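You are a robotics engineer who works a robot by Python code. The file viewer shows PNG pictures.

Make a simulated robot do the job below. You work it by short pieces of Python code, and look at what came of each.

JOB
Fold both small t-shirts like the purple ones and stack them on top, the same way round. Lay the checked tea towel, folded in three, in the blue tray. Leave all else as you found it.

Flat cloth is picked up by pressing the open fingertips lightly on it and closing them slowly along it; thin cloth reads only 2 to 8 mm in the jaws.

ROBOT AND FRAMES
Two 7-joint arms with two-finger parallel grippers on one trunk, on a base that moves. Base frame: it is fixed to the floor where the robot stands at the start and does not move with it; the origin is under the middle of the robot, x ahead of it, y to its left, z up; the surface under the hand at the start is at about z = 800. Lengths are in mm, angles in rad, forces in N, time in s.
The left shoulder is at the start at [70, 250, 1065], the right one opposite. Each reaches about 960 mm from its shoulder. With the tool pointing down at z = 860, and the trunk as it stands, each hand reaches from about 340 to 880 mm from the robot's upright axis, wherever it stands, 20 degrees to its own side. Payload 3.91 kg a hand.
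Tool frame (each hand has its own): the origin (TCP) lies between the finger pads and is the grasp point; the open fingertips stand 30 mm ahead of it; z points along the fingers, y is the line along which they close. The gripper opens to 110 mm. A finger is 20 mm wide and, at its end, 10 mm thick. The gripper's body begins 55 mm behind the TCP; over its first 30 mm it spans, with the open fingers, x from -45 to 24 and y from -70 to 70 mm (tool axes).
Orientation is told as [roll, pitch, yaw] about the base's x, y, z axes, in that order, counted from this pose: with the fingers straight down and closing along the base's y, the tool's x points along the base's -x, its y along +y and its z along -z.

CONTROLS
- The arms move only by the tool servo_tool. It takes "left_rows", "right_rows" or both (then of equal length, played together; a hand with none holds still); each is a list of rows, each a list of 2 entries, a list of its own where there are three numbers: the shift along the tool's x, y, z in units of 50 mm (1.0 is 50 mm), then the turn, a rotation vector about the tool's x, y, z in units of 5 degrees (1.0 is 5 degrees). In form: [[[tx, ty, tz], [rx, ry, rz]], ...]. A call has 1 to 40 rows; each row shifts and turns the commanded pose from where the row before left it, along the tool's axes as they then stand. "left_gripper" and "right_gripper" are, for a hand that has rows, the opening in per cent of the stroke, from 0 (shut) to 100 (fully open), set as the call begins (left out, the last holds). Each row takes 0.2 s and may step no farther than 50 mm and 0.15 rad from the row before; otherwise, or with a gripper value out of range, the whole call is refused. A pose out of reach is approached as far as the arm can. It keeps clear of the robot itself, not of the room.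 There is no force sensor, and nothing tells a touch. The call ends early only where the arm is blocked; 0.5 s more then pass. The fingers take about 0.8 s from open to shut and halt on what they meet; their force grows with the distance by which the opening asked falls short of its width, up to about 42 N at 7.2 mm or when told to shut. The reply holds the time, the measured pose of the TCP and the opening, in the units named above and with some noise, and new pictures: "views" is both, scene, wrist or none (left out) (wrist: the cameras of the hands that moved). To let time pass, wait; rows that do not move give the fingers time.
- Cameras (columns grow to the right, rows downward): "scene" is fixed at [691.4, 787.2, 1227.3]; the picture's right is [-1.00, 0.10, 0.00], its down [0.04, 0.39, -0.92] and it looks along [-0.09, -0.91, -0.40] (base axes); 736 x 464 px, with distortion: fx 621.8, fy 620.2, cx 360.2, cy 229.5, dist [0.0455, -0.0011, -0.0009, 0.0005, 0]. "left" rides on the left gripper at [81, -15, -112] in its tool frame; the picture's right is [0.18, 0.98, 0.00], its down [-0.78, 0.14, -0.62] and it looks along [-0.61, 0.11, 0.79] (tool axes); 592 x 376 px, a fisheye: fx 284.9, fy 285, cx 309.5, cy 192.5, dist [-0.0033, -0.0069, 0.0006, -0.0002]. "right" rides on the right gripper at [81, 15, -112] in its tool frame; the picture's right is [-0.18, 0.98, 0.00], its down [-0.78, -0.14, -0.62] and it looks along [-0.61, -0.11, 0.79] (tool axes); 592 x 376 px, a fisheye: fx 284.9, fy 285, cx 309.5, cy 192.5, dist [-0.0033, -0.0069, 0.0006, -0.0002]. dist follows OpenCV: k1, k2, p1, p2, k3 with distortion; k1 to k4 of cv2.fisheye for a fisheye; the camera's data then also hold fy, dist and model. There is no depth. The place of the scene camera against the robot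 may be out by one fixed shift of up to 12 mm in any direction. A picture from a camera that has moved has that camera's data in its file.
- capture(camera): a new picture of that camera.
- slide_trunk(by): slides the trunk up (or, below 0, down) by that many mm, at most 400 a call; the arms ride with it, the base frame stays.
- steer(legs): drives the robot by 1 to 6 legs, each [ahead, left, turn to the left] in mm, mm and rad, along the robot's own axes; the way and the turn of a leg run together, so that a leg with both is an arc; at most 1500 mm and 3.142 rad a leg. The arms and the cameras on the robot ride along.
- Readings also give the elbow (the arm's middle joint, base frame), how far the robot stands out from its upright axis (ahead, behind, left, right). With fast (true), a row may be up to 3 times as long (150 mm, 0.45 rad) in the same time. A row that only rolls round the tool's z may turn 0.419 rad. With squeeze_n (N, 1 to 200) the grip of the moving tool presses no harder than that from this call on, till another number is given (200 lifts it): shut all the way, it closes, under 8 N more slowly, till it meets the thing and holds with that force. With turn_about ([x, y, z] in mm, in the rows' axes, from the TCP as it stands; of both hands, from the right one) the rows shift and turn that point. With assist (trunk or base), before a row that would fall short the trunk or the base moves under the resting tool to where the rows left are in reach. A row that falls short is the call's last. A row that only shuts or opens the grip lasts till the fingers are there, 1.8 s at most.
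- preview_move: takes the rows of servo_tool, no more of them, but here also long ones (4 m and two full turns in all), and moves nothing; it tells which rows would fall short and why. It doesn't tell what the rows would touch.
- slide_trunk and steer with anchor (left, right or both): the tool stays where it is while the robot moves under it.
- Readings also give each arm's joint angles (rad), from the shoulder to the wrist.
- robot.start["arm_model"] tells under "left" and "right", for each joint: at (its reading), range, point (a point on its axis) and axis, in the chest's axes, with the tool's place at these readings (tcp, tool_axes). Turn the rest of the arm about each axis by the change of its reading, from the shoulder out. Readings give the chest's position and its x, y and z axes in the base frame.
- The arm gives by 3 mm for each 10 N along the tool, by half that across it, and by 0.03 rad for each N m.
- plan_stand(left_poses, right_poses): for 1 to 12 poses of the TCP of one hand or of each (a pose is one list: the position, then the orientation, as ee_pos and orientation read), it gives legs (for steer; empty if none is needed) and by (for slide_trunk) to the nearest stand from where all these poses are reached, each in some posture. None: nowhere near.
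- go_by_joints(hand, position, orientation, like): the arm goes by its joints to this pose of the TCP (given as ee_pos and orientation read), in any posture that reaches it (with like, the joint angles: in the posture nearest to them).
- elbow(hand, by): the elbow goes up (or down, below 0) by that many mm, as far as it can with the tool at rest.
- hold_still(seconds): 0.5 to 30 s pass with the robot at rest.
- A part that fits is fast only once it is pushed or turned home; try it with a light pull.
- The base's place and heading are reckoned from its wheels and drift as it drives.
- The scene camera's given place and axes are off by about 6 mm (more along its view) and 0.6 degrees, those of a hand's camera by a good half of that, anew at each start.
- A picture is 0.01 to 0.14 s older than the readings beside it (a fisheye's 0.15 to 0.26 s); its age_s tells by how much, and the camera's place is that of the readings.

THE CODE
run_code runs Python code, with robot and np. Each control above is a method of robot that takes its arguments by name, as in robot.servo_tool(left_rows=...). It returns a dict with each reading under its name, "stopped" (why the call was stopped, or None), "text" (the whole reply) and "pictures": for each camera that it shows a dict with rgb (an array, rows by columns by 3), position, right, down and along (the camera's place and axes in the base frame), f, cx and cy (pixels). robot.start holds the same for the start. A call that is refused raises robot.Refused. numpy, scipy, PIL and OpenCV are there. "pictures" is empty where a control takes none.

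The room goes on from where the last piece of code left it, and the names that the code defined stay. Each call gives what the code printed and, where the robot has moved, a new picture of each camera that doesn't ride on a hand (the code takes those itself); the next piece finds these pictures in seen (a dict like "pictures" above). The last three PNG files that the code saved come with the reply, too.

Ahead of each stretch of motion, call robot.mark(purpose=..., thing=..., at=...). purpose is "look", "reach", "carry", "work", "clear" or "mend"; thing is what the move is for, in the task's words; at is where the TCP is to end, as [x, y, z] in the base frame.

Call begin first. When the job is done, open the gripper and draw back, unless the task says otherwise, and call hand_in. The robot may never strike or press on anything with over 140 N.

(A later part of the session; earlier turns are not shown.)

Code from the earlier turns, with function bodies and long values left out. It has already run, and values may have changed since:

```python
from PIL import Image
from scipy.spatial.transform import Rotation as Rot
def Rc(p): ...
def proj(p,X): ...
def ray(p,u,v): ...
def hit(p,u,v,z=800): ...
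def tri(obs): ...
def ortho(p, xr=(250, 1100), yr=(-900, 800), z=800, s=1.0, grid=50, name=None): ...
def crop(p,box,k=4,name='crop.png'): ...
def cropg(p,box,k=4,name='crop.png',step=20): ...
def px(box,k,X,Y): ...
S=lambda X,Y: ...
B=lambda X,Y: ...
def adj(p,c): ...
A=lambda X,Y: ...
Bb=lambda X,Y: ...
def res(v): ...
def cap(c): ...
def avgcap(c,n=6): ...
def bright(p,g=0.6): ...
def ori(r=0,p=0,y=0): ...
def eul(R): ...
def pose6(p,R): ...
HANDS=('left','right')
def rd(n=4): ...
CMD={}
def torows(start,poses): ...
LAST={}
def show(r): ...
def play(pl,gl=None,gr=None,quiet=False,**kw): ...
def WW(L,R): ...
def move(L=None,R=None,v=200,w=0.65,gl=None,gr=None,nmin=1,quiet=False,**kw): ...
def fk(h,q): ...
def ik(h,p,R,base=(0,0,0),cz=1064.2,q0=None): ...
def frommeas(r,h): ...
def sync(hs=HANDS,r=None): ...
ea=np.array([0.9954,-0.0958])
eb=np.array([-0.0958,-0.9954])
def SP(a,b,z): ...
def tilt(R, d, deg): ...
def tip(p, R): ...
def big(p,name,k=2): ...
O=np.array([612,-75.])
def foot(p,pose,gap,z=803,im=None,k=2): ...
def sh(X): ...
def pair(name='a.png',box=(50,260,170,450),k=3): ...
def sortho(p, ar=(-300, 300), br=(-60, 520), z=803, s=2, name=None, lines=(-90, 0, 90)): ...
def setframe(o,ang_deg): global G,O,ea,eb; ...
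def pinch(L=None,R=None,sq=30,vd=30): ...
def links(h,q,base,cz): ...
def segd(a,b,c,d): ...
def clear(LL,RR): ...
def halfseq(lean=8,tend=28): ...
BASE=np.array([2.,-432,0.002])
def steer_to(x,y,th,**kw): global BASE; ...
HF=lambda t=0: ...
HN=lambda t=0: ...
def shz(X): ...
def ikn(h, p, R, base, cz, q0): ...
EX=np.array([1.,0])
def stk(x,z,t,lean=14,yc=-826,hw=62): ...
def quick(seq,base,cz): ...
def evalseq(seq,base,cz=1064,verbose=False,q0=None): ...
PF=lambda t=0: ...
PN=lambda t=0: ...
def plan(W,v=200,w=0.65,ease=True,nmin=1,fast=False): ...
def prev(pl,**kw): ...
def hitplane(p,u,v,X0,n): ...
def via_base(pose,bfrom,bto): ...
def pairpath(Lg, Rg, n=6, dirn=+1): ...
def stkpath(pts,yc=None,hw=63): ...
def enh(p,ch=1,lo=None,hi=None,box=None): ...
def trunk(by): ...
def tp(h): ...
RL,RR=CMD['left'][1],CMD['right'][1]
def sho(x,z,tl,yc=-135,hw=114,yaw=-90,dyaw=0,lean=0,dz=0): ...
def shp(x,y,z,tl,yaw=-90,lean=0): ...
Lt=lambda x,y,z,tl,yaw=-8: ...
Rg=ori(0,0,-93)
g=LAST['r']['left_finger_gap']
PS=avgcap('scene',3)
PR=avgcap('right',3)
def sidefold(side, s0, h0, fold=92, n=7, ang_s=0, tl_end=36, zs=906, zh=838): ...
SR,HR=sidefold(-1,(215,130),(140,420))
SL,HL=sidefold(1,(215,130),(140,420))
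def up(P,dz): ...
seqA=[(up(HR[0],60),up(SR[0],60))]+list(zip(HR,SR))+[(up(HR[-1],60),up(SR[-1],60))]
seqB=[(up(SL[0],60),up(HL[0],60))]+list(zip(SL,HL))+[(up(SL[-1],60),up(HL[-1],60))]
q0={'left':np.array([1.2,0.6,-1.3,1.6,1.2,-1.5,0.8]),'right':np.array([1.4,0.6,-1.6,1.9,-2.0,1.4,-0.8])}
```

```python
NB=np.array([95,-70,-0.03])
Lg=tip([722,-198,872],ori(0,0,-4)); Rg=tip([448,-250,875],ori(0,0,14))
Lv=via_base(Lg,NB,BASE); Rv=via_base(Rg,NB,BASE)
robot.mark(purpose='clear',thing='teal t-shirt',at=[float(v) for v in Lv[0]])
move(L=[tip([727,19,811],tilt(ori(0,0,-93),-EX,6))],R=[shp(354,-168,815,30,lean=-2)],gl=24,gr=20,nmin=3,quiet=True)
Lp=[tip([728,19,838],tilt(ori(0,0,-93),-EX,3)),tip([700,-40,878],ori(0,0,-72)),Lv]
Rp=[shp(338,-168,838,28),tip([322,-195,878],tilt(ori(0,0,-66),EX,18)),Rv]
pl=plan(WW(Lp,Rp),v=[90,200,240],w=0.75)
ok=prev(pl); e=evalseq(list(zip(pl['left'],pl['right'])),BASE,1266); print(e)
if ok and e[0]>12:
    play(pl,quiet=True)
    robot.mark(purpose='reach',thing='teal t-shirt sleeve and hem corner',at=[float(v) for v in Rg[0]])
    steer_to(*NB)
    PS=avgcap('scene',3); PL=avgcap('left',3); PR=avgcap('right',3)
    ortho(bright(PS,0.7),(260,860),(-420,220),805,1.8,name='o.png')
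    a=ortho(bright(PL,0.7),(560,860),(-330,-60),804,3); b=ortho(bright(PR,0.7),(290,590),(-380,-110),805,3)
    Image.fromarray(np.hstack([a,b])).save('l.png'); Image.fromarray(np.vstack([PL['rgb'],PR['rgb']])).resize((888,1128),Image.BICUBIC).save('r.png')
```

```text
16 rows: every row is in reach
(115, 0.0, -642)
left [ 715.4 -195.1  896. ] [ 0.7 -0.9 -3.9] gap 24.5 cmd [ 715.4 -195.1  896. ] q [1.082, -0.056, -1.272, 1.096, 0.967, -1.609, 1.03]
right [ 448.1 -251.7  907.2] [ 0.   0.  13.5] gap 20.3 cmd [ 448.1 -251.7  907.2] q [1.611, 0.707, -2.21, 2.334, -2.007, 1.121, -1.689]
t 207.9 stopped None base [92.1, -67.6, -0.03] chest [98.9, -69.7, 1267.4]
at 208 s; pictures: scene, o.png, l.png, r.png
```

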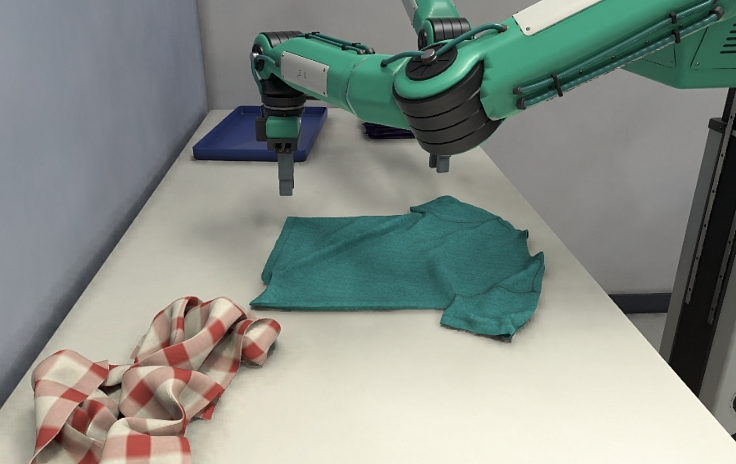

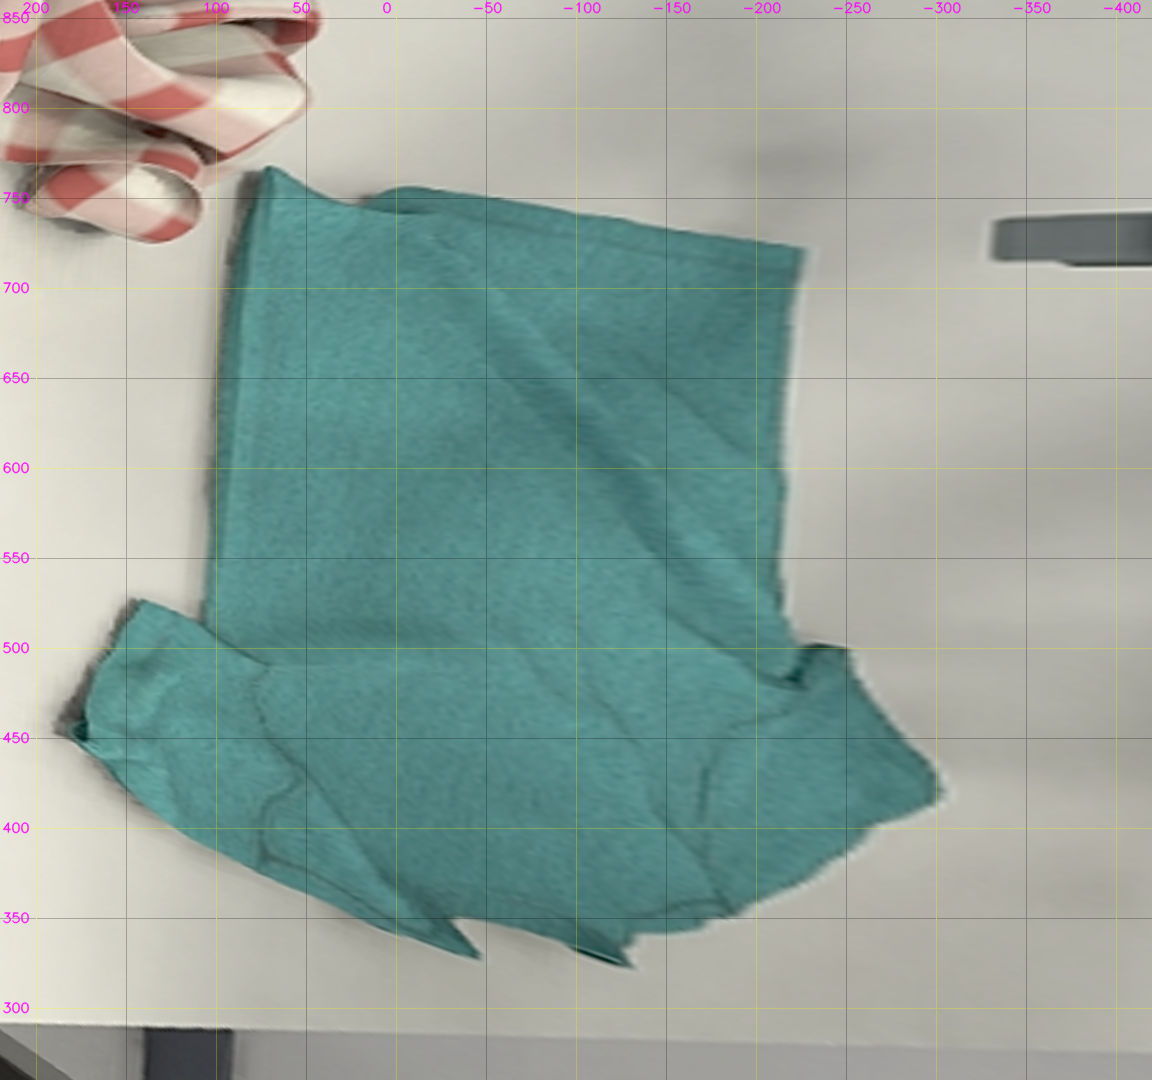

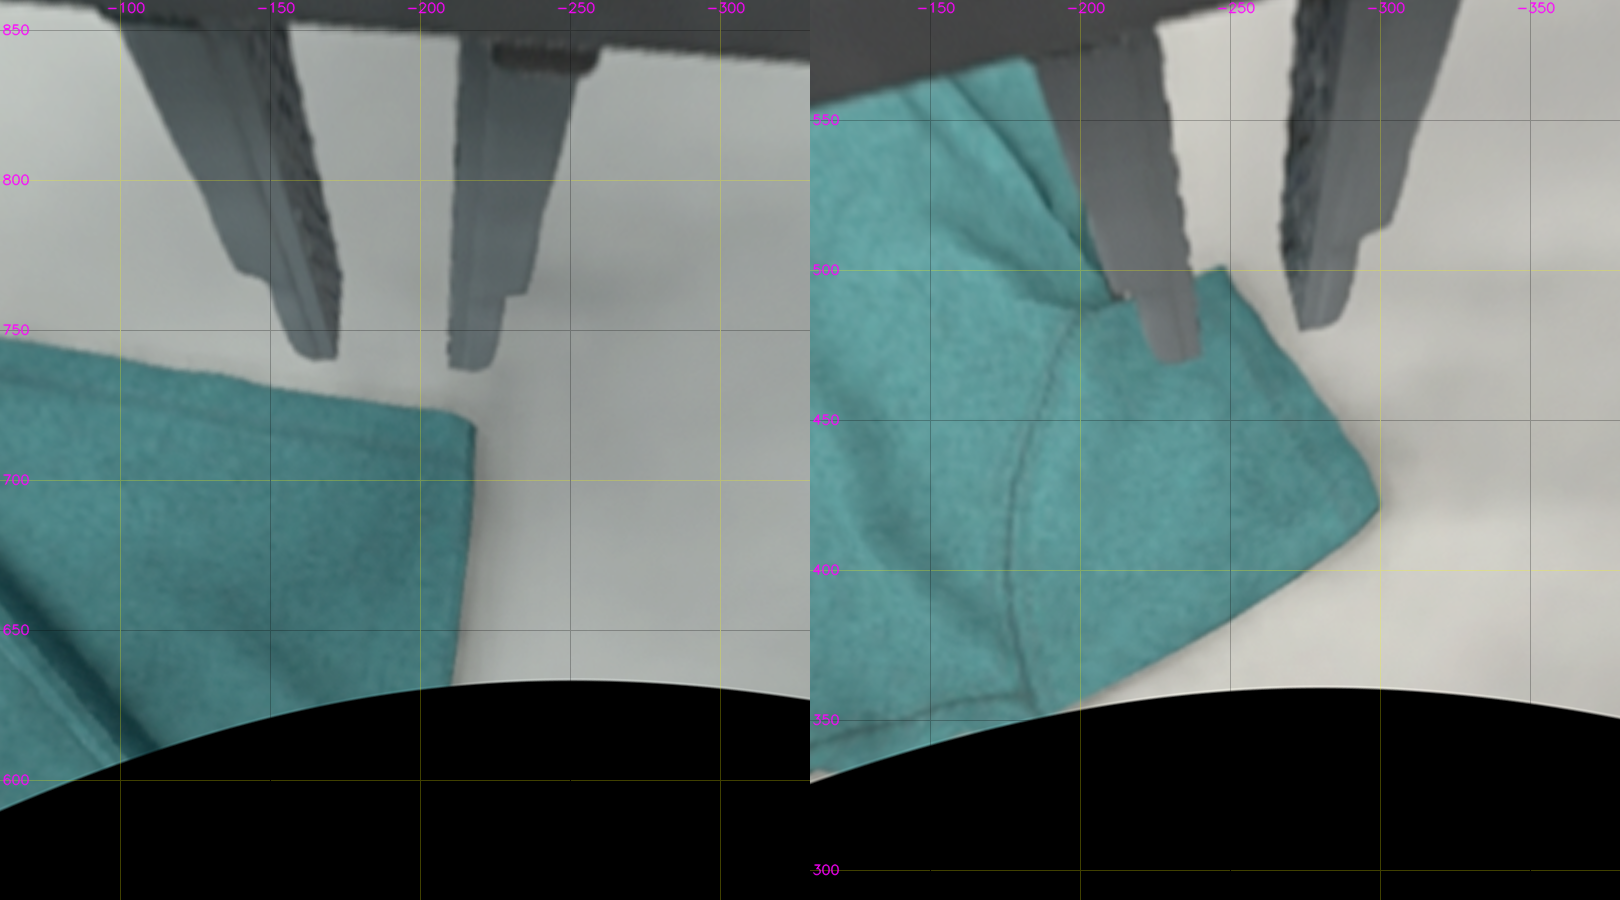

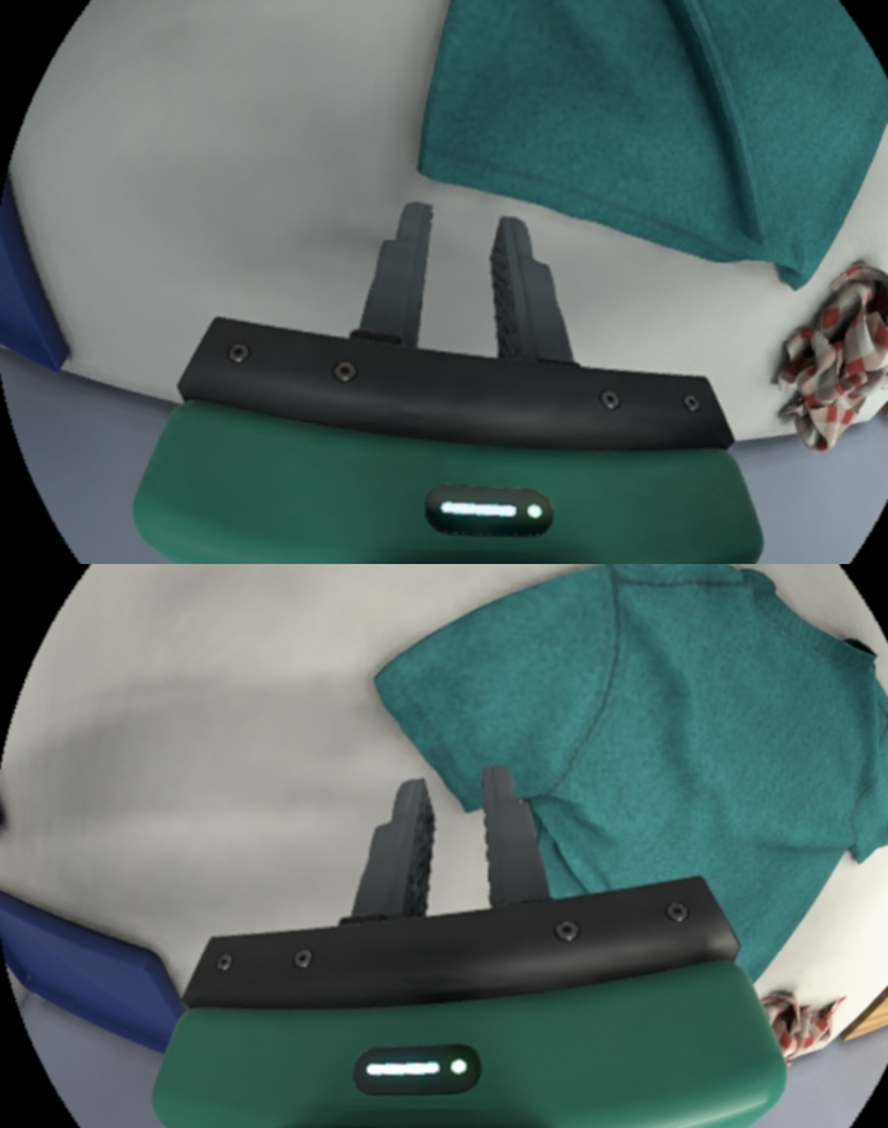

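```python
def syncavg(hs=HANDS,n=5):
    rs=[robot.capture(camera='left') for _ in range(n)]
    for h in hs:
        ps=[frommeas(r,h) for r in rs]
        CMD[h]=(np.mean([p[0] for p in ps],0),Rot.from_matrix(np.array([p[1] for p in ps])).mean().as_matrix())
old={h:CMD[h][0].copy() for h in HANDS}; syncavg(); print({h:(CMD[h][0]-old[h]).round(1) for h in HANDS})
RL=ori(0,0,-5); RR=ori(0,0,26)
pL=np.array([702,-194.]); pR=np.array([439,-264.])
robot.mark(purpose='reach',thing='teal t-shirt sleeve and hem corner',at=[439,-264,830])
move(L=[tip([*pL,812],RL)],R=[tip([*pR,812],RR)],v=120,gl=34,gr=34,quiet=True)
MK=dict(purpose='work',thing='teal t-shirt (right side fold)',at=[450,-50,860])
pinch(L=tip([*pL,799.5],RL),R=tip([*pR,799.5],RR),sq=35)
PS=avgcap('scene',3); PL=avgcap('left',3); PR=avgcap('right',3)
ortho(bright(PS,0.7),(260,860),(-420,220),805,1.8,name='o.png'); Image.fromarray(np.vstack([PL['rgb'],PR['rgb']])).resize((888,1128),Image.BICUBIC).save('r.png')
```

```text
Traceback (most recent call last):
  File "code95", line 6, in <module>
    old={h:CMD[h][0].copy() for h in HANDS}; syncavg(); print({h:(CMD[h][0]-old[h]).round(1) for h in HANDS})
                                             ~~~~~~~^^
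  File "code95", line 4, in syncavg
    ps=[frommeas(r,h) for r in rs]
        ~~~~~~~~^^^^^
  File "code9", line 3, in frommeas
    def frommeas(r,h): return (np.array(r[h+'_ee_pos'],float),Rot.from_euler('xyz',r[h+'_orientation']).as_matrix()@R0)
                                        ~^^^^^^^^^^^^^
KeyError: 'left_ee_pos'
at 208 s; pictures: none, as the robot has not moved
```

```python
RL=ori(0,0,-5); RR=ori(0,0,26)
pL=np.array([702,-194.]); pR=np.array([439,-264.])
robot.mark(purpose='reach',thing='teal t-shirt sleeve and hem corner',at=[439,-264,830])
move(L=[tip([*pL,812],RL)],R=[tip([*pR,812],RR)],v=120,gl=34,gr=34)
r=LAST['r']; dz={h:r[h+'_ee_pos'][2]-CMD[h][0][2] for h in HANDS}; print(dz)
MK=dict(purpose='work',thing='teal t-shirt (right side fold)',at=[450,-50,860])
pinch(L=tip([*pL,799.8-0.7*dz['left']],RL),R=tip([*pR,799.8-0.7*dz['right']],RR),sq=35)
PS=avgcap('scene',3); PL=avgcap('left',3); PR=avgcap('right',3)
ortho(bright(PS,0.7),(260,860),(-420,220),805,1.8,name='o.png'); Image.fromarray(np.vstack([PL['rgb'],PR['rgb']])).resize((888,1128),Image.BICUBIC).save('r.png')
```

```text
left [ 702.4 -194.2  842.1] [ 0.  -0.3 -5.3] gap 34.6 cmd [ 702. -194.  842.] q [1.012, -0.054, -1.306, 1.061, 0.939, -1.527, 0.997]
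right [ 437.2 -263.7  840.3] [ 0.1 -0.1 25.8] gap 34.6 cmd [ 439. -264.  842.] q [1.405, 0.74, -2.192, 2.248, -2.182, 1.114, -1.932]
t 209.8 stopped None base [91.9, -67.6, -0.03] chest [96.8, -71.4, 1268.1]
{'left': np.float64(0.10000000000002274), 'right': np.float64(-1.7000000000000455)}
touch z [(831.6, np.float64(829.7)), (832.7, np.float64(831.0))]
left [ 700.1 -194.6  831.7] [ 0.1 -0.3 -5.2] gap 3.6 cmd [ 702.  -194.   829.7] q [1.0, -0.061, -1.309, 1.04, 0.93, -1.51, 0.986]
right [ 439.5 -261.8  832.8] [ 0.  -0.1 26. ] gap 2.7 cmd [ 439. -264.  831.] q [1.388, 0.731, -2.192, 2.227, -2.192, 1.105, -1.934]
t 212.6 stopped None base [91.9, -67.6, -0.03] chest [95.9, -71.2, 1267.3]
at 213 s; pictures: scene, o.png, r.png
```

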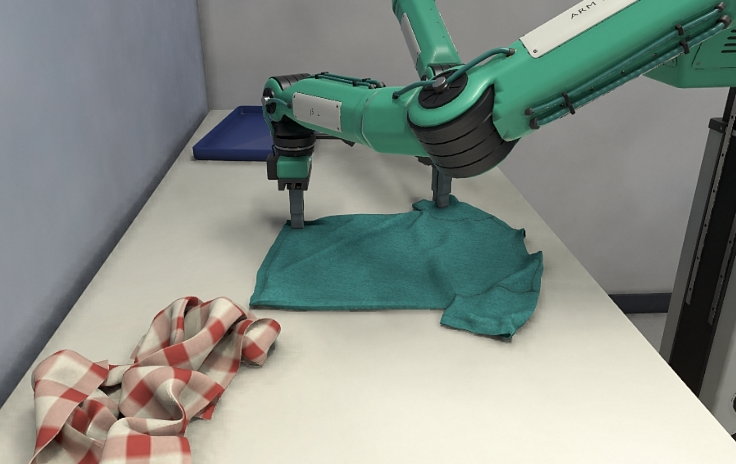

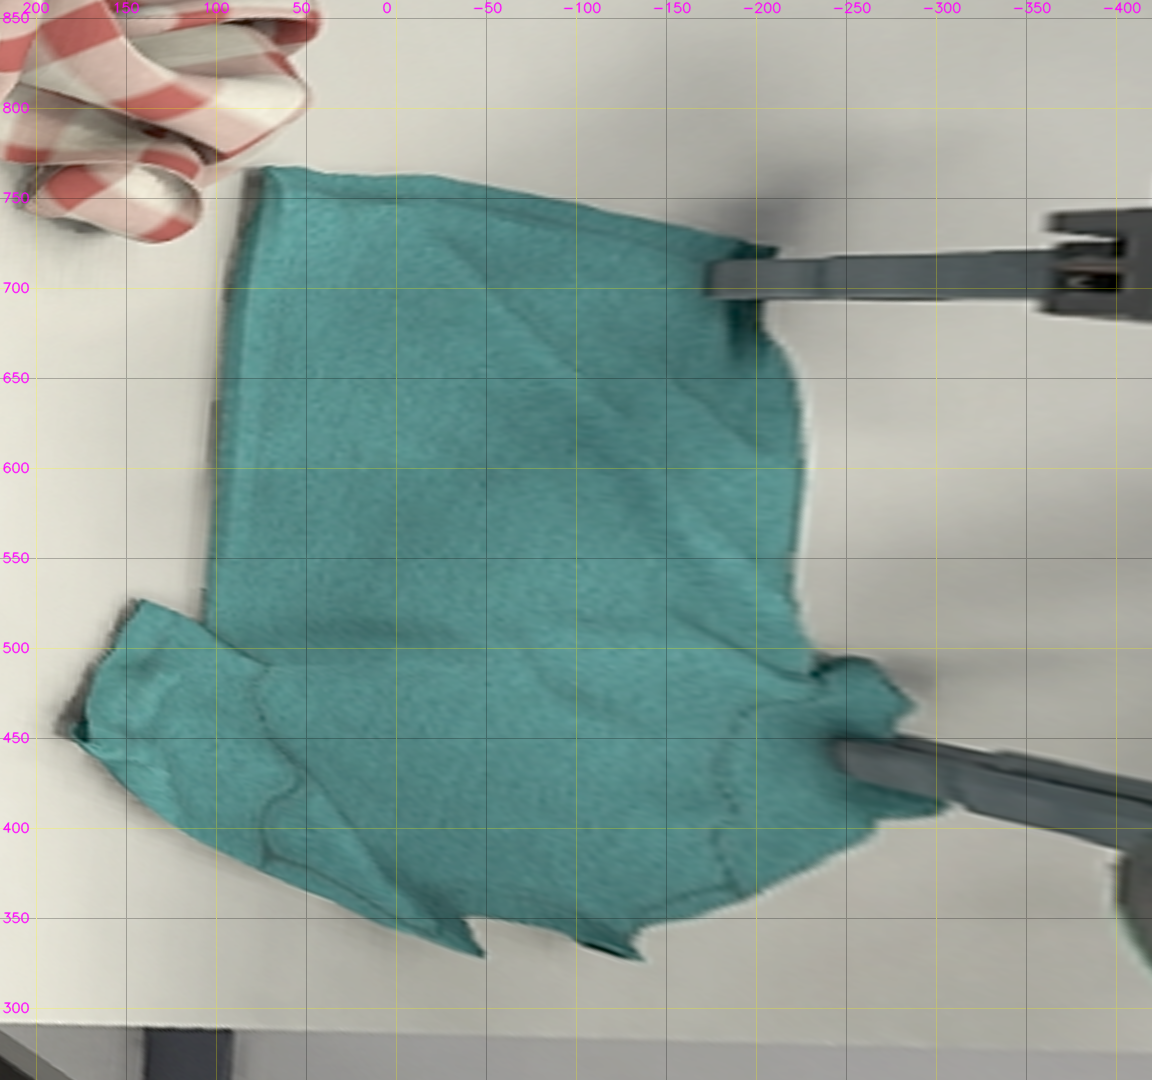

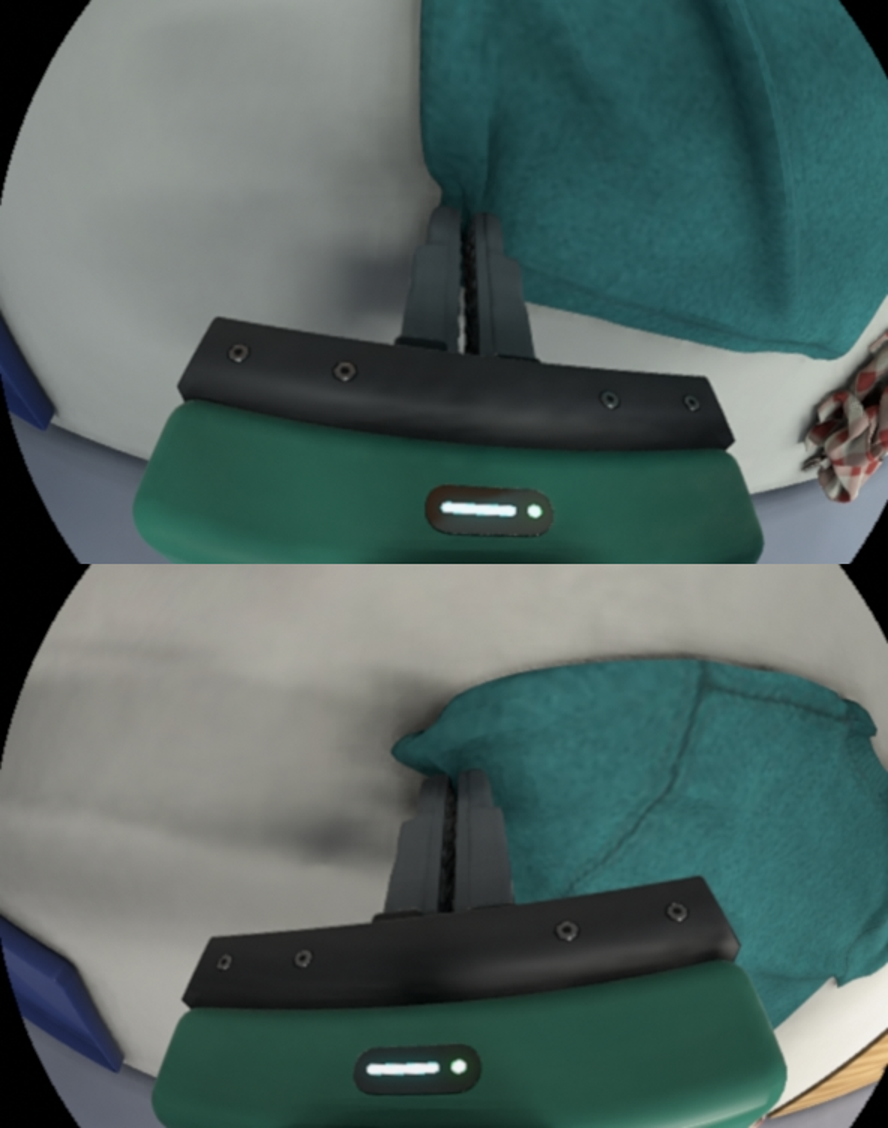

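```python
setframe((328,-38),84)
def ab(p): d=np.asarray(p)[:2]-O; return np.array([d@ea,d@eb])
def foldpath(side,a0,b0,yaw0,yaw1,zap,zend,tl_end,fold=91,n=8,extra=0,b1=None):
    a0=abs(a0); a1=2*fold+12-a0-extra; l=[]; b1=b0 if b1 is None else b1
    for s in np.linspace(0,1,n+1)[1:]:
        th=np.pi*s; a=(a0+a1)/2+(a0-a1)/2*np.cos(th)+extra*min(1,4*s)*(1-s); z=802+(zend-802)*s+(zap-802-(zend-802)/2)*np.sin(th)
        tl=tl_end*max(0,(s-0.2)/0.8)
        l.append(tip(SP(side*a,b0+(b1-b0)*s,z),tilt(ori(0,0,yaw0+(yaw1-yaw0)*s),side*ea,tl)))
    return l
aL,bL=ab(tp('left')); aR,bR=ab(tp('right')); print(aL,bL,aR,bR)
Lp=foldpath(-1,aL,bL,-5,-6,838,820,36,extra=4,b1=bL+3); Rp=foldpath(-1,aR,bR,26,-26,906,830,34,extra=2)
print([ab(p[0]+30*p[1][:,2]).round().tolist() for p in Lp]); print([ab(p[0]+30*p[1][:,2]).round().tolist() for p in Rp])
pl=plan(WW(Lp,Rp),v=150)
ok=prev(pl); e=evalseq(list(zip(pl['left'],pl['right'])),BASE,1267); print(e)
if ok and e[0]>12:
    robot.mark(purpose='work',thing='teal t-shirt (right side fold)',at=[float(v) for v in Rp[-1][0]])
    play(pl)
    PS=avgcap('scene',3); PL=avgcap('left',3); PR=avgcap('right',3)
    cropg(PS,(230,130,600,350),4,'c.png'); ortho(bright(PS,0.7),(260,860),(-420,220),812,1.8,name='o.png'); Image.fromarray(np.vstack([PL['rgb'],PR['rgb']])).resize((888,1128),Image.BICUBIC).save('r.png')
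```

```text
-116.05177041534824 388.25762913748815 -213.15928893052023 134.015363084368
[[-116.0, 389.0], [-113.0, 389.0], [-106.0, 389.0], [-97.0, 390.0], [-88.0, 390.0], [-81.0, 391.0], [-76.0, 391.0], [-74.0, 391.0]]
[[-205.0, 134.0], [-180.0, 134.0], [-142.0, 134.0], [-97.0, 134.0], [-52.0, 134.0], [-14.0, 134.0], [12.0, 134.0], [21.0, 134.0]]
13 rows: every row is in reach
(45, 0.0, -611)
left [ 712.1 -135.7  845.5] [-36.2  -0.1  -5.7] gap 3.6 cmd [ 711.2 -134.9  844.3] q [0.796, 0.229, -1.007, 1.278, 1.244, -1.194, 0.656]
right [463.6 -14.1 853.7] [-32.4 -11.1 -22.7] gap 2.3 cmd [465.2 -14.3 854.9] q [1.325, -0.187, -2.028, 1.55, -1.635, 1.73, -0.895]
t 216.4 stopped None base [91.9, -67.6, -0.03] chest [97.0, -68.1, 1267.5]
at 216 s; pictures: scene, c.png, o.png, r.png
```

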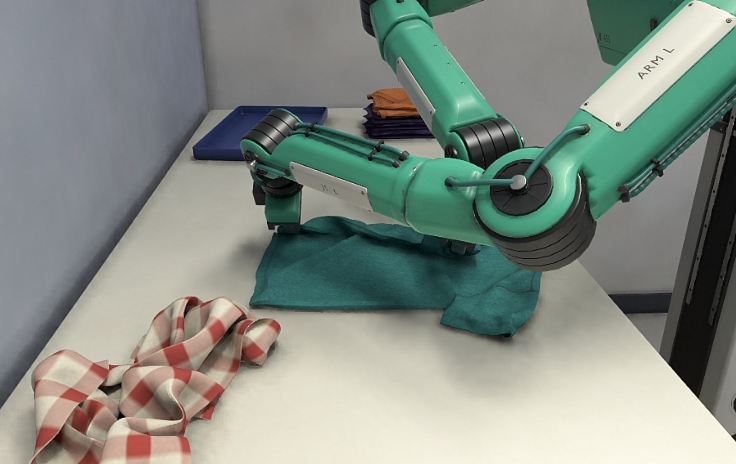

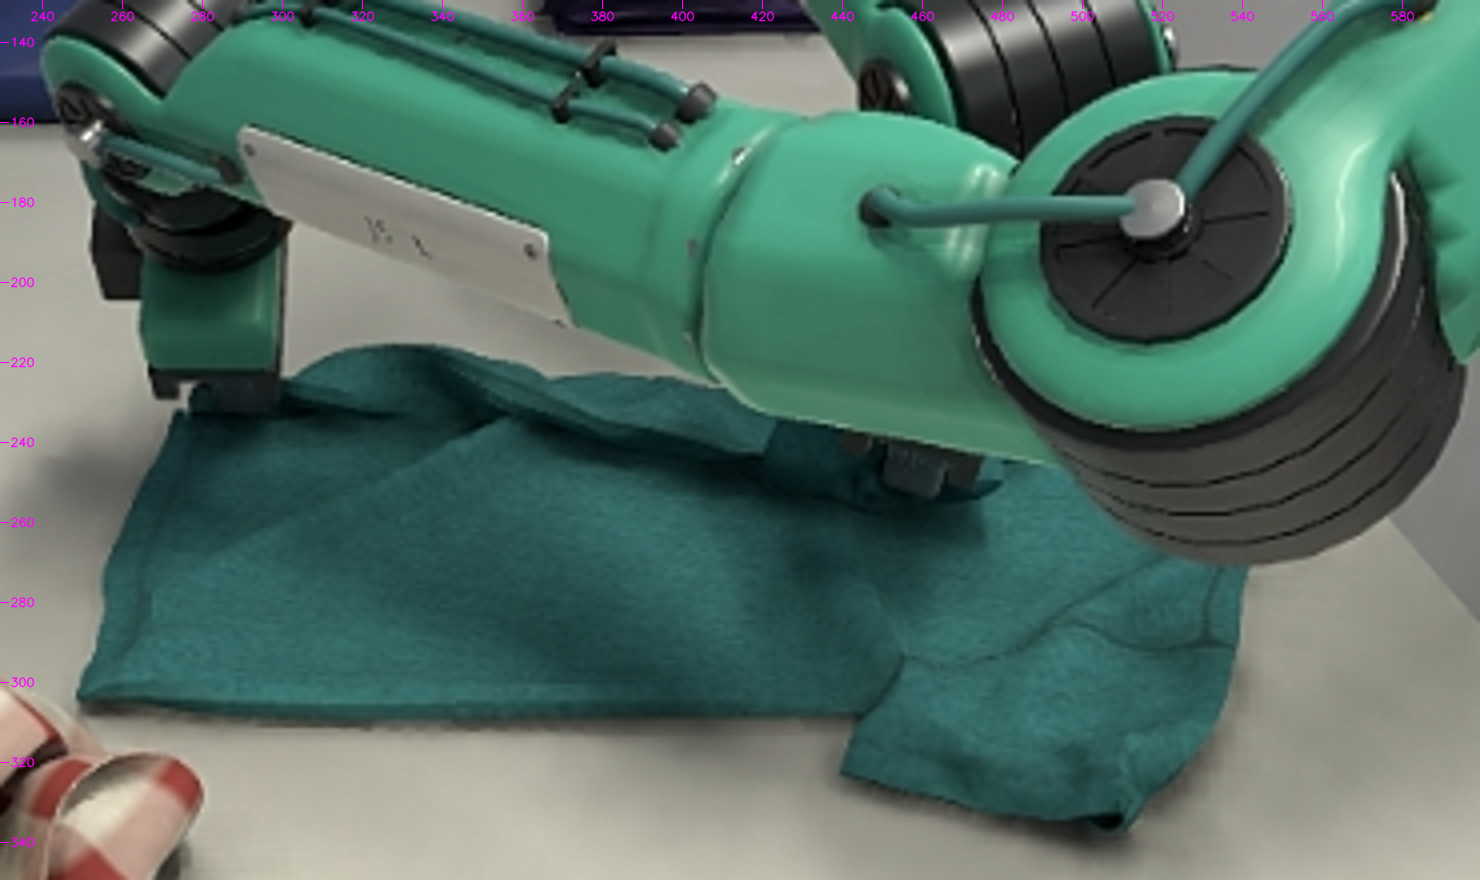

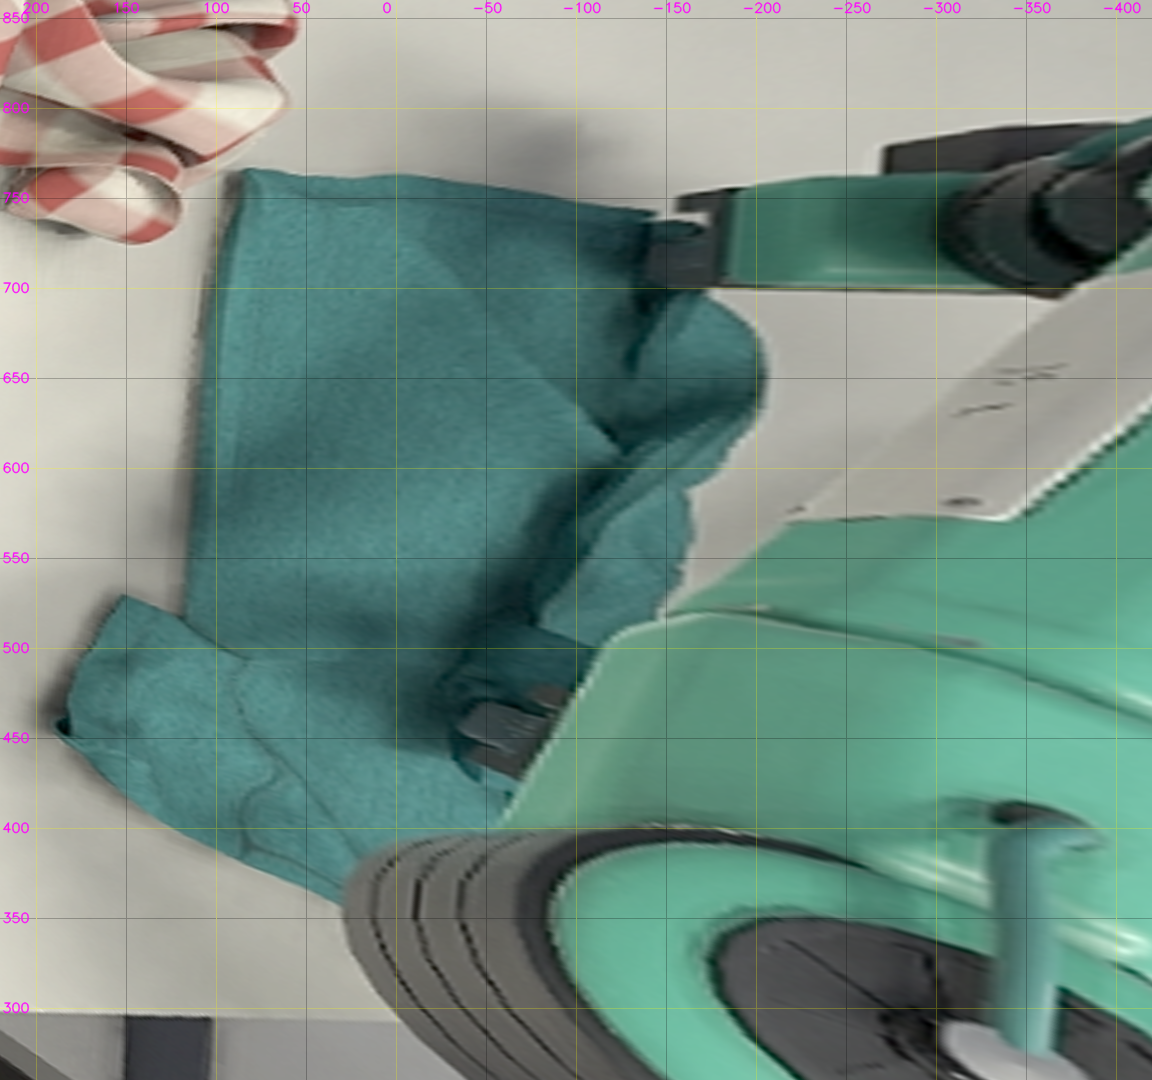

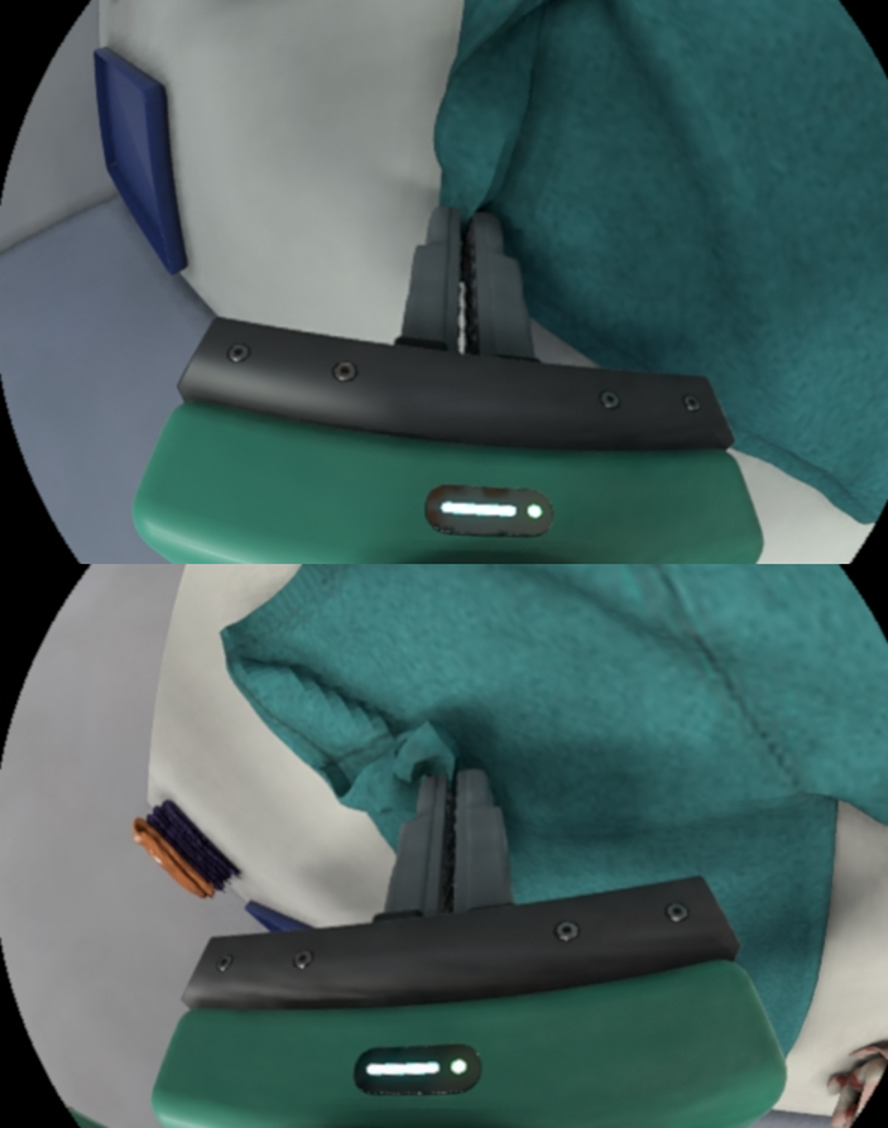

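```python
a=sortho(bright(PL,0.55),(-200,60),(200,480),808,3,lines=(-91,0,91)); b=sortho(bright(PR,0.6),(-200,60),(-30,250),810,3,lines=(-91,0,91))
Image.fromarray(np.hstack([b,a])).save('o.png')
cropg(enh(PS,lo=10,hi=140),(260,195,460,275),7,'c.png'); cropg(enh(PL,lo=10,hi=130),(240,0,440,200),5,'l.png')
```

```text
at 216 s; pictures: o.png, c.png, l.png
```

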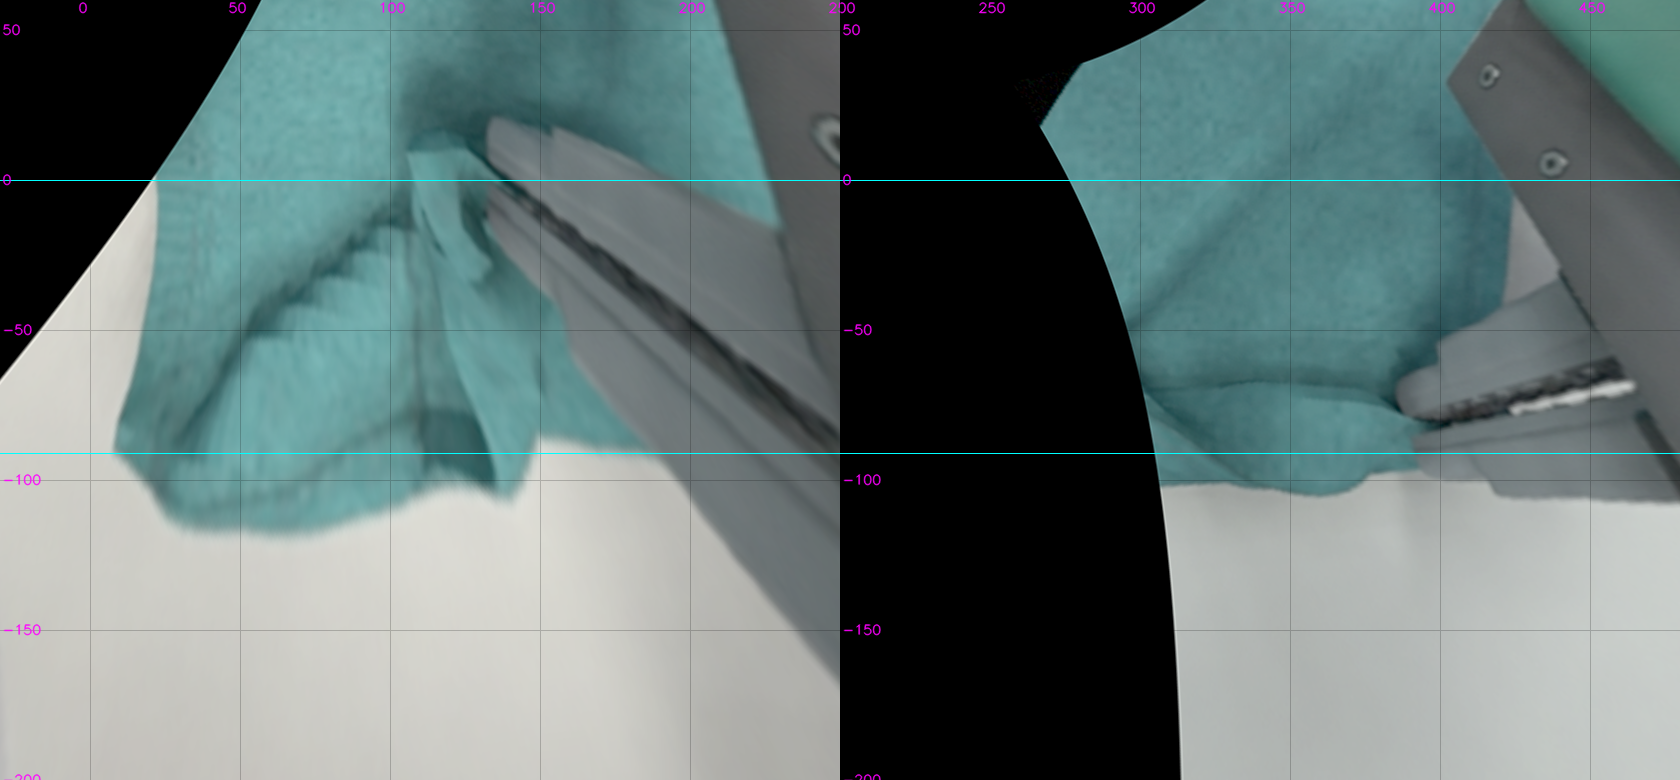

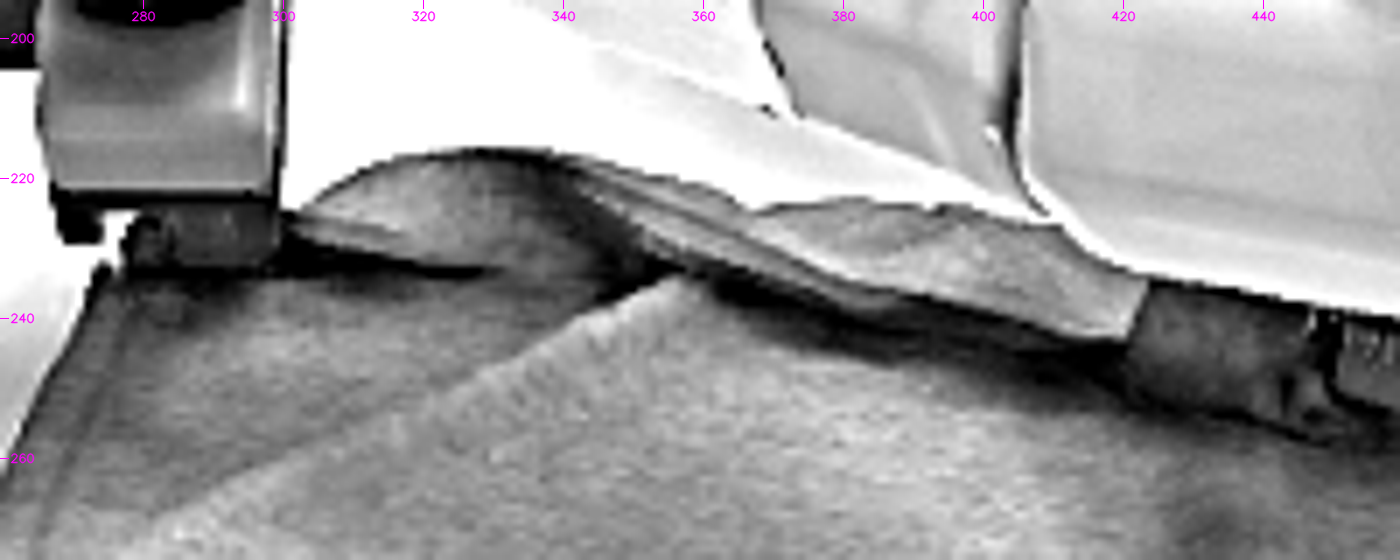

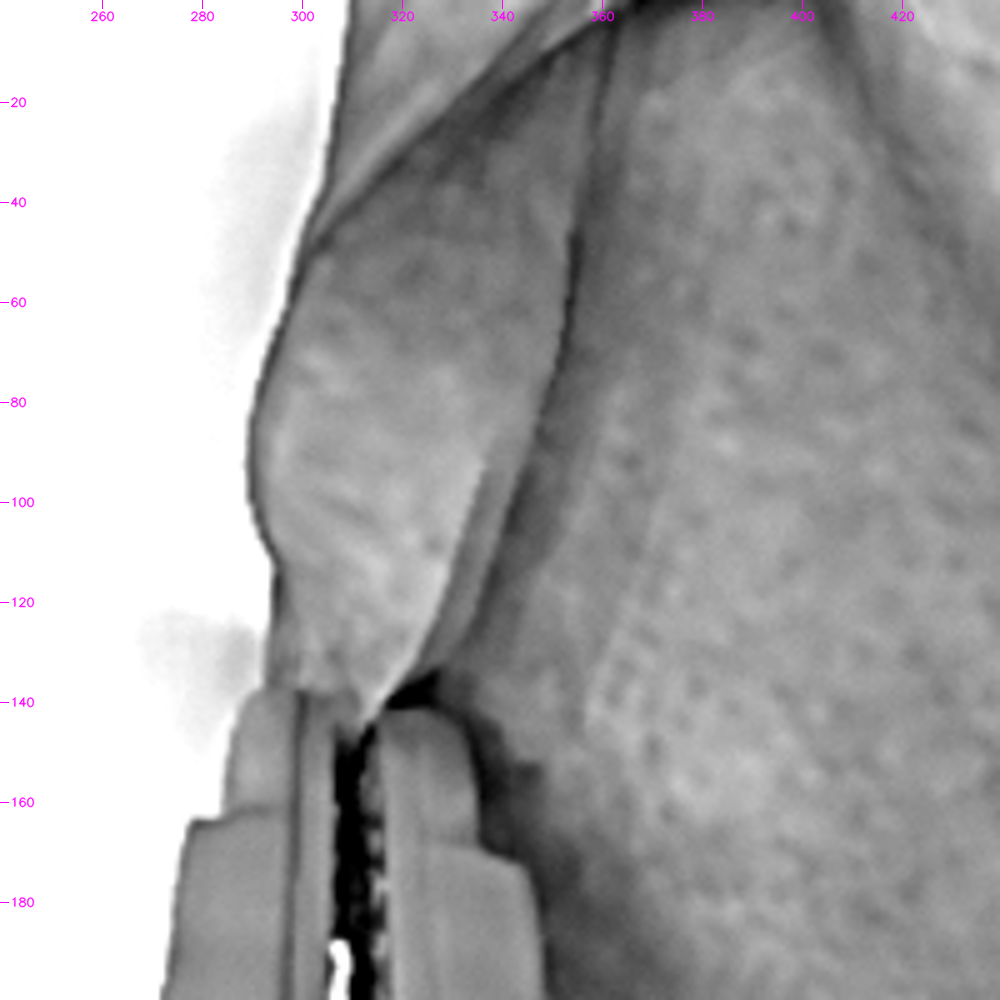

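```python
RLe=CMD['left'][1]; RRe=CMD['right'][1]
robot.mark(purpose='work',thing='teal t-shirt (right side fold)',at=[float(v) for v in SP(30,132,855)])
move(L=[tip(SP(-65,393,825),RLe)],R=[tip(SP(30,132,829),RRe)],v=50,quiet=True)
robot.mark(purpose='clear',thing='teal t-shirt',at=[float(v) for v in SP(80,132,920)])
move(L=[tip(SP(-63,393,827),RLe)],R=[tip(SP(32,132,832),RRe)],gl=18,gr=18,nmin=2,quiet=True)
Lp=[tip(SP(-24,393,828),RLe),tip(SP(-4,393,850),RLe),tip(SP(15,385,890),tilt(ori(0,0,-6),-ea,22))]
Rp=[tip(SP(62,130,834),RRe),tip(SP(76,130,858),RRe),tip(SP(70,135,900),tilt(ori(0,0,-15),-ea,18))]
pl=plan(WW(Lp,Rp),v=[70,110,160])
ok=prev(pl); e=evalseq(list(zip(pl['left'],pl['right'])),BASE,1267); print(e)
if ok and e[0]>10:
    play(pl)
    PS=avgcap('scene',3); PL=avgcap('left',3); PR=avgcap('right',3)
    cropg(PS,(230,130,600,350),4,'c.png')
    a=sortho(bright(PL,0.55),(-200,200),(200,480),812,2.5,lines=(-91,0,91)); b=sortho(bright(PR,0.6),(-200,200),(-30,250),812,2.5,lines=(-91,0,91))
    Image.fromarray(np.hstack([b,a])).save('o.png'); Image.fromarray(np.vstack([PL['rgb'],PR['rgb']])).resize((888,1128),Image.BICUBIC).save('r.png')
```

```text
8 rows: every row is in reach
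(0, 0.0, -282)
at 218 s; pictures: scene
```

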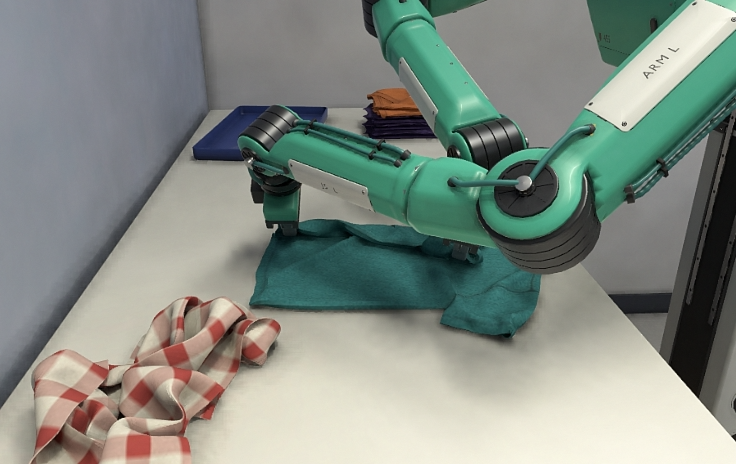

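```python
Rp=[tip(SP(54,130,835),tilt(ori(0,0,-26),-ea,28)),tip(SP(62,128,860),tilt(ori(0,0,-22),-ea,18)),tip(SP(50,128,900),tilt(ori(0,0,-15),-ea,6))]
pl=plan(WW(Lp,Rp),v=[70,110,160])
ok=prev(pl); e=evalseq(list(zip(pl['left'],pl['right'])),BASE,1267); print(e)
if ok and e[0]>10:
    play(pl)
    PS=avgcap('scene',3); PL=avgcap('left',3); PR=avgcap('right',3)
    cropg(PS,(230,130,600,350),4,'c.png')
    a=sortho(bright(PL,0.55),(-200,200),(200,480),812,2.5,lines=(-91,0,91)); b=sortho(bright(PR,0.6),(-200,200),(-30,250),812,2.5,lines=(-91,0,91))
    Image.fromarray(np.hstack([b,a])).save('o.png'); Image.fromarray(np.vstack([PL['rgb'],PR['rgb']])).resize((888,1128),Image.BICUBIC).save('r.png')
```

```text
8 rows: every row is in reach
(1, 0.0, -343)
at 218 s; pictures: scene
```

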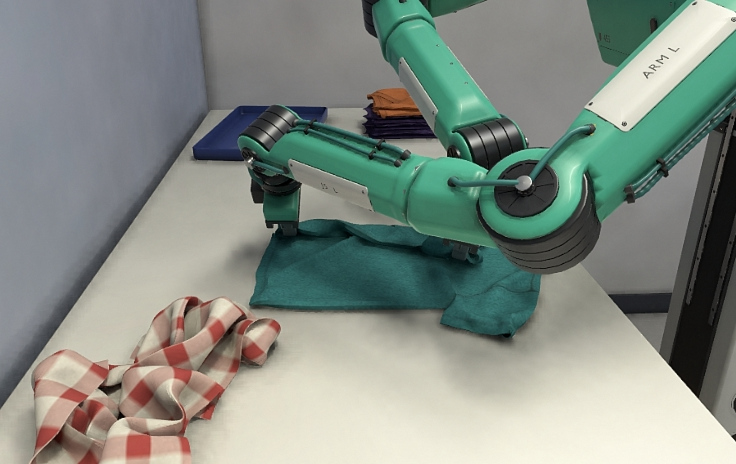

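```python
print(LAST['r']['text'])
evalseq([(CMD['left'],CMD['right'])]+list(zip(pl['left'],pl['right'])),BASE,1267,verbose=True)
```

```text
clock: 218.1
left_ee_pos: [713.4, -124.4, 852.4]
left_orientation: [-0.634, -0.001, -0.099]
left_finger_gap: 18.4
left_joint angles: [0.799, 0.253, -0.997, 1.302, 1.257, -1.21, 0.656]
left_elbow: [460.6, 249.0, 999.1]
right_ee_pos: [463.1, -2.0, 856.1]
right_orientation: [-0.568, -0.194, -0.397]
right_finger_gap: 18.4
right_joint angles: [1.321, -0.213, -2.021, 1.522, -1.627, 1.738, -0.901]
right_elbow: [531.2, -233.0, 1164.9]
left joints allow a turn about the tool's z of: [3.665, -2.094]
right joints allow a turn about the tool's z of: [3.84, -2.094]
trunk travel left (down, up): [-703.0, 237.0]
robot x, y, heading: [91.9, -67.6, -0.03]
stands out: [687.0, 290.0, 421.0, 320.0]
chest position: [96.9, -67.9, 1267.5]
chest axes: [[0.9995, -0.0328, -0.004], [0.0328, 0.9995, -0.0009], [0.004, 0.0008, 1.0]]
[ 714. -124.  851.] [ 0.85  0.28 -1.09  1.29  1.33 -1.15  0.67] [464.  -3. 857.] [ 1.22 -0.17 -1.92  1.52 -1.74  1.85 -0.92] clear -4 err 0.0 elbow [ 527. -247. 1127.]
[ 715. -118.  851.] [ 0.91  0.32 -1.21  1.3   1.42 -1.08  0.68] [464.   1. 857.] [ 1.15 -0.15 -1.85  1.52 -1.82  1.91 -0.93] clear 10 err 0.0 elbow [ 519. -254. 1104.]
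[ 716. -106.  851.] [ 0.96  0.36 -1.3   1.31  1.5  -1.02  0.67] [464.   8. 858.] [ 1.1  -0.14 -1.79  1.52 -1.89  1.95 -0.95] clear 22 err 0.0 elbow [ 511. -257. 1085.]
[717. -94. 852.] [ 1.04  0.4  -1.43  1.32  1.61 -0.95  0.65] [464.  14. 860.] [ 1.04 -0.13 -1.72  1.53 -1.97  1.98 -0.97] clear 38 err 0.0 elbow [ 502. -261. 1068.]
[719. -82. 854.] [ 1.1   0.43 -1.52  1.33  1.69 -0.9   0.63] [464.  17. 864.] [ 0.99 -0.11 -1.66  1.56 -2.04  2.   -1.01] clear 52 err 0.0 elbow [ 493. -269. 1052.]
[720. -69. 868.] [ 1.15  0.46 -1.56  1.36  1.74 -0.89  0.63] [463.  19. 882.] [ 1.04 -0.07 -1.65  1.65 -2.01  1.92 -1.02] clear 72 err 0.0 elbow [ 505. -285. 1067.]
[720. -60. 886.] [ 1.23  0.47 -1.64  1.41  1.73 -0.9   0.71] [462.  17. 900.] [ 1.09 -0.02 -1.65  1.75 -1.98  1.84 -1.03] clear 90 err 0.0 elbow [ 516. -303. 1084.]
[716. -54. 906.] [ 1.29  0.47 -1.65  1.46  1.64 -1.    0.84] [461.   8. 920.] [ 1.14  0.04 -1.64  1.85 -1.96  1.76 -1.06] clear 99 err 0.0 elbow [ 524. -329. 1101.]
[714. -52. 918.] [ 1.31  0.46 -1.65  1.49  1.6  -1.05  0.89] [461.   1. 930.] [ 1.19  0.07 -1.65  1.9  -1.93  1.69 -1.07] clear 95 err 0.0 elbow [ 531. -343. 1117.]
at 218 s; pictures: none, as the robot has not moved
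```

```python
Rp=[tip(SP(56,130,835),tilt(ori(0,0,-26),-ea,32)),tip(SP(66,128,860),tilt(ori(0,0,-22),-ea,24)),tip(SP(55,128,900),tilt(ori(0,0,-15),-ea,12))]
pl=plan(WW(Lp,Rp),v=[70,110,160])
if prev(pl):
    play(pl)
    PS=avgcap('scene',3); PL=avgcap('left',3); PR=avgcap('right',3)
    cropg(PS,(230,130,600,350),4,'c.png')
    a=sortho(bright(PL,0.55),(-200,200),(200,480),812,2.5,lines=(-91,0,91)); b=sortho(bright(PR,0.6),(-200,200),(-30,250),812,2.5,lines=(-91,0,91))
    Image.fromarray(np.hstack([b,a])).save('o.png'); Image.fromarray(np.vstack([PL['rgb'],PR['rgb']])).resize((888,1128),Image.BICUBIC).save('r.png')
```

```text
8 rows: every row is in reach
left [713.4 -52.7 918.2] [-22.1  -0.2  -6. ] gap 18.4 cmd [713.6 -52.1 917.8] q [0.925, 0.382, -1.04, 1.492, 1.204, -1.447, 0.826]
right [459.2   9.2 929.6] [-11.6  -1.9 -14.9] gap 18.4 cmd [461.7   9.5 929.3] q [1.421, -0.037, -1.85, 1.829, -1.712, 1.539, -1.009]
t 220.3 stopped None base [91.9, -67.6, -0.03] chest [97.0, -68.2, 1267.9]
at 220 s; pictures: scene, c.png, o.png, r.png
```

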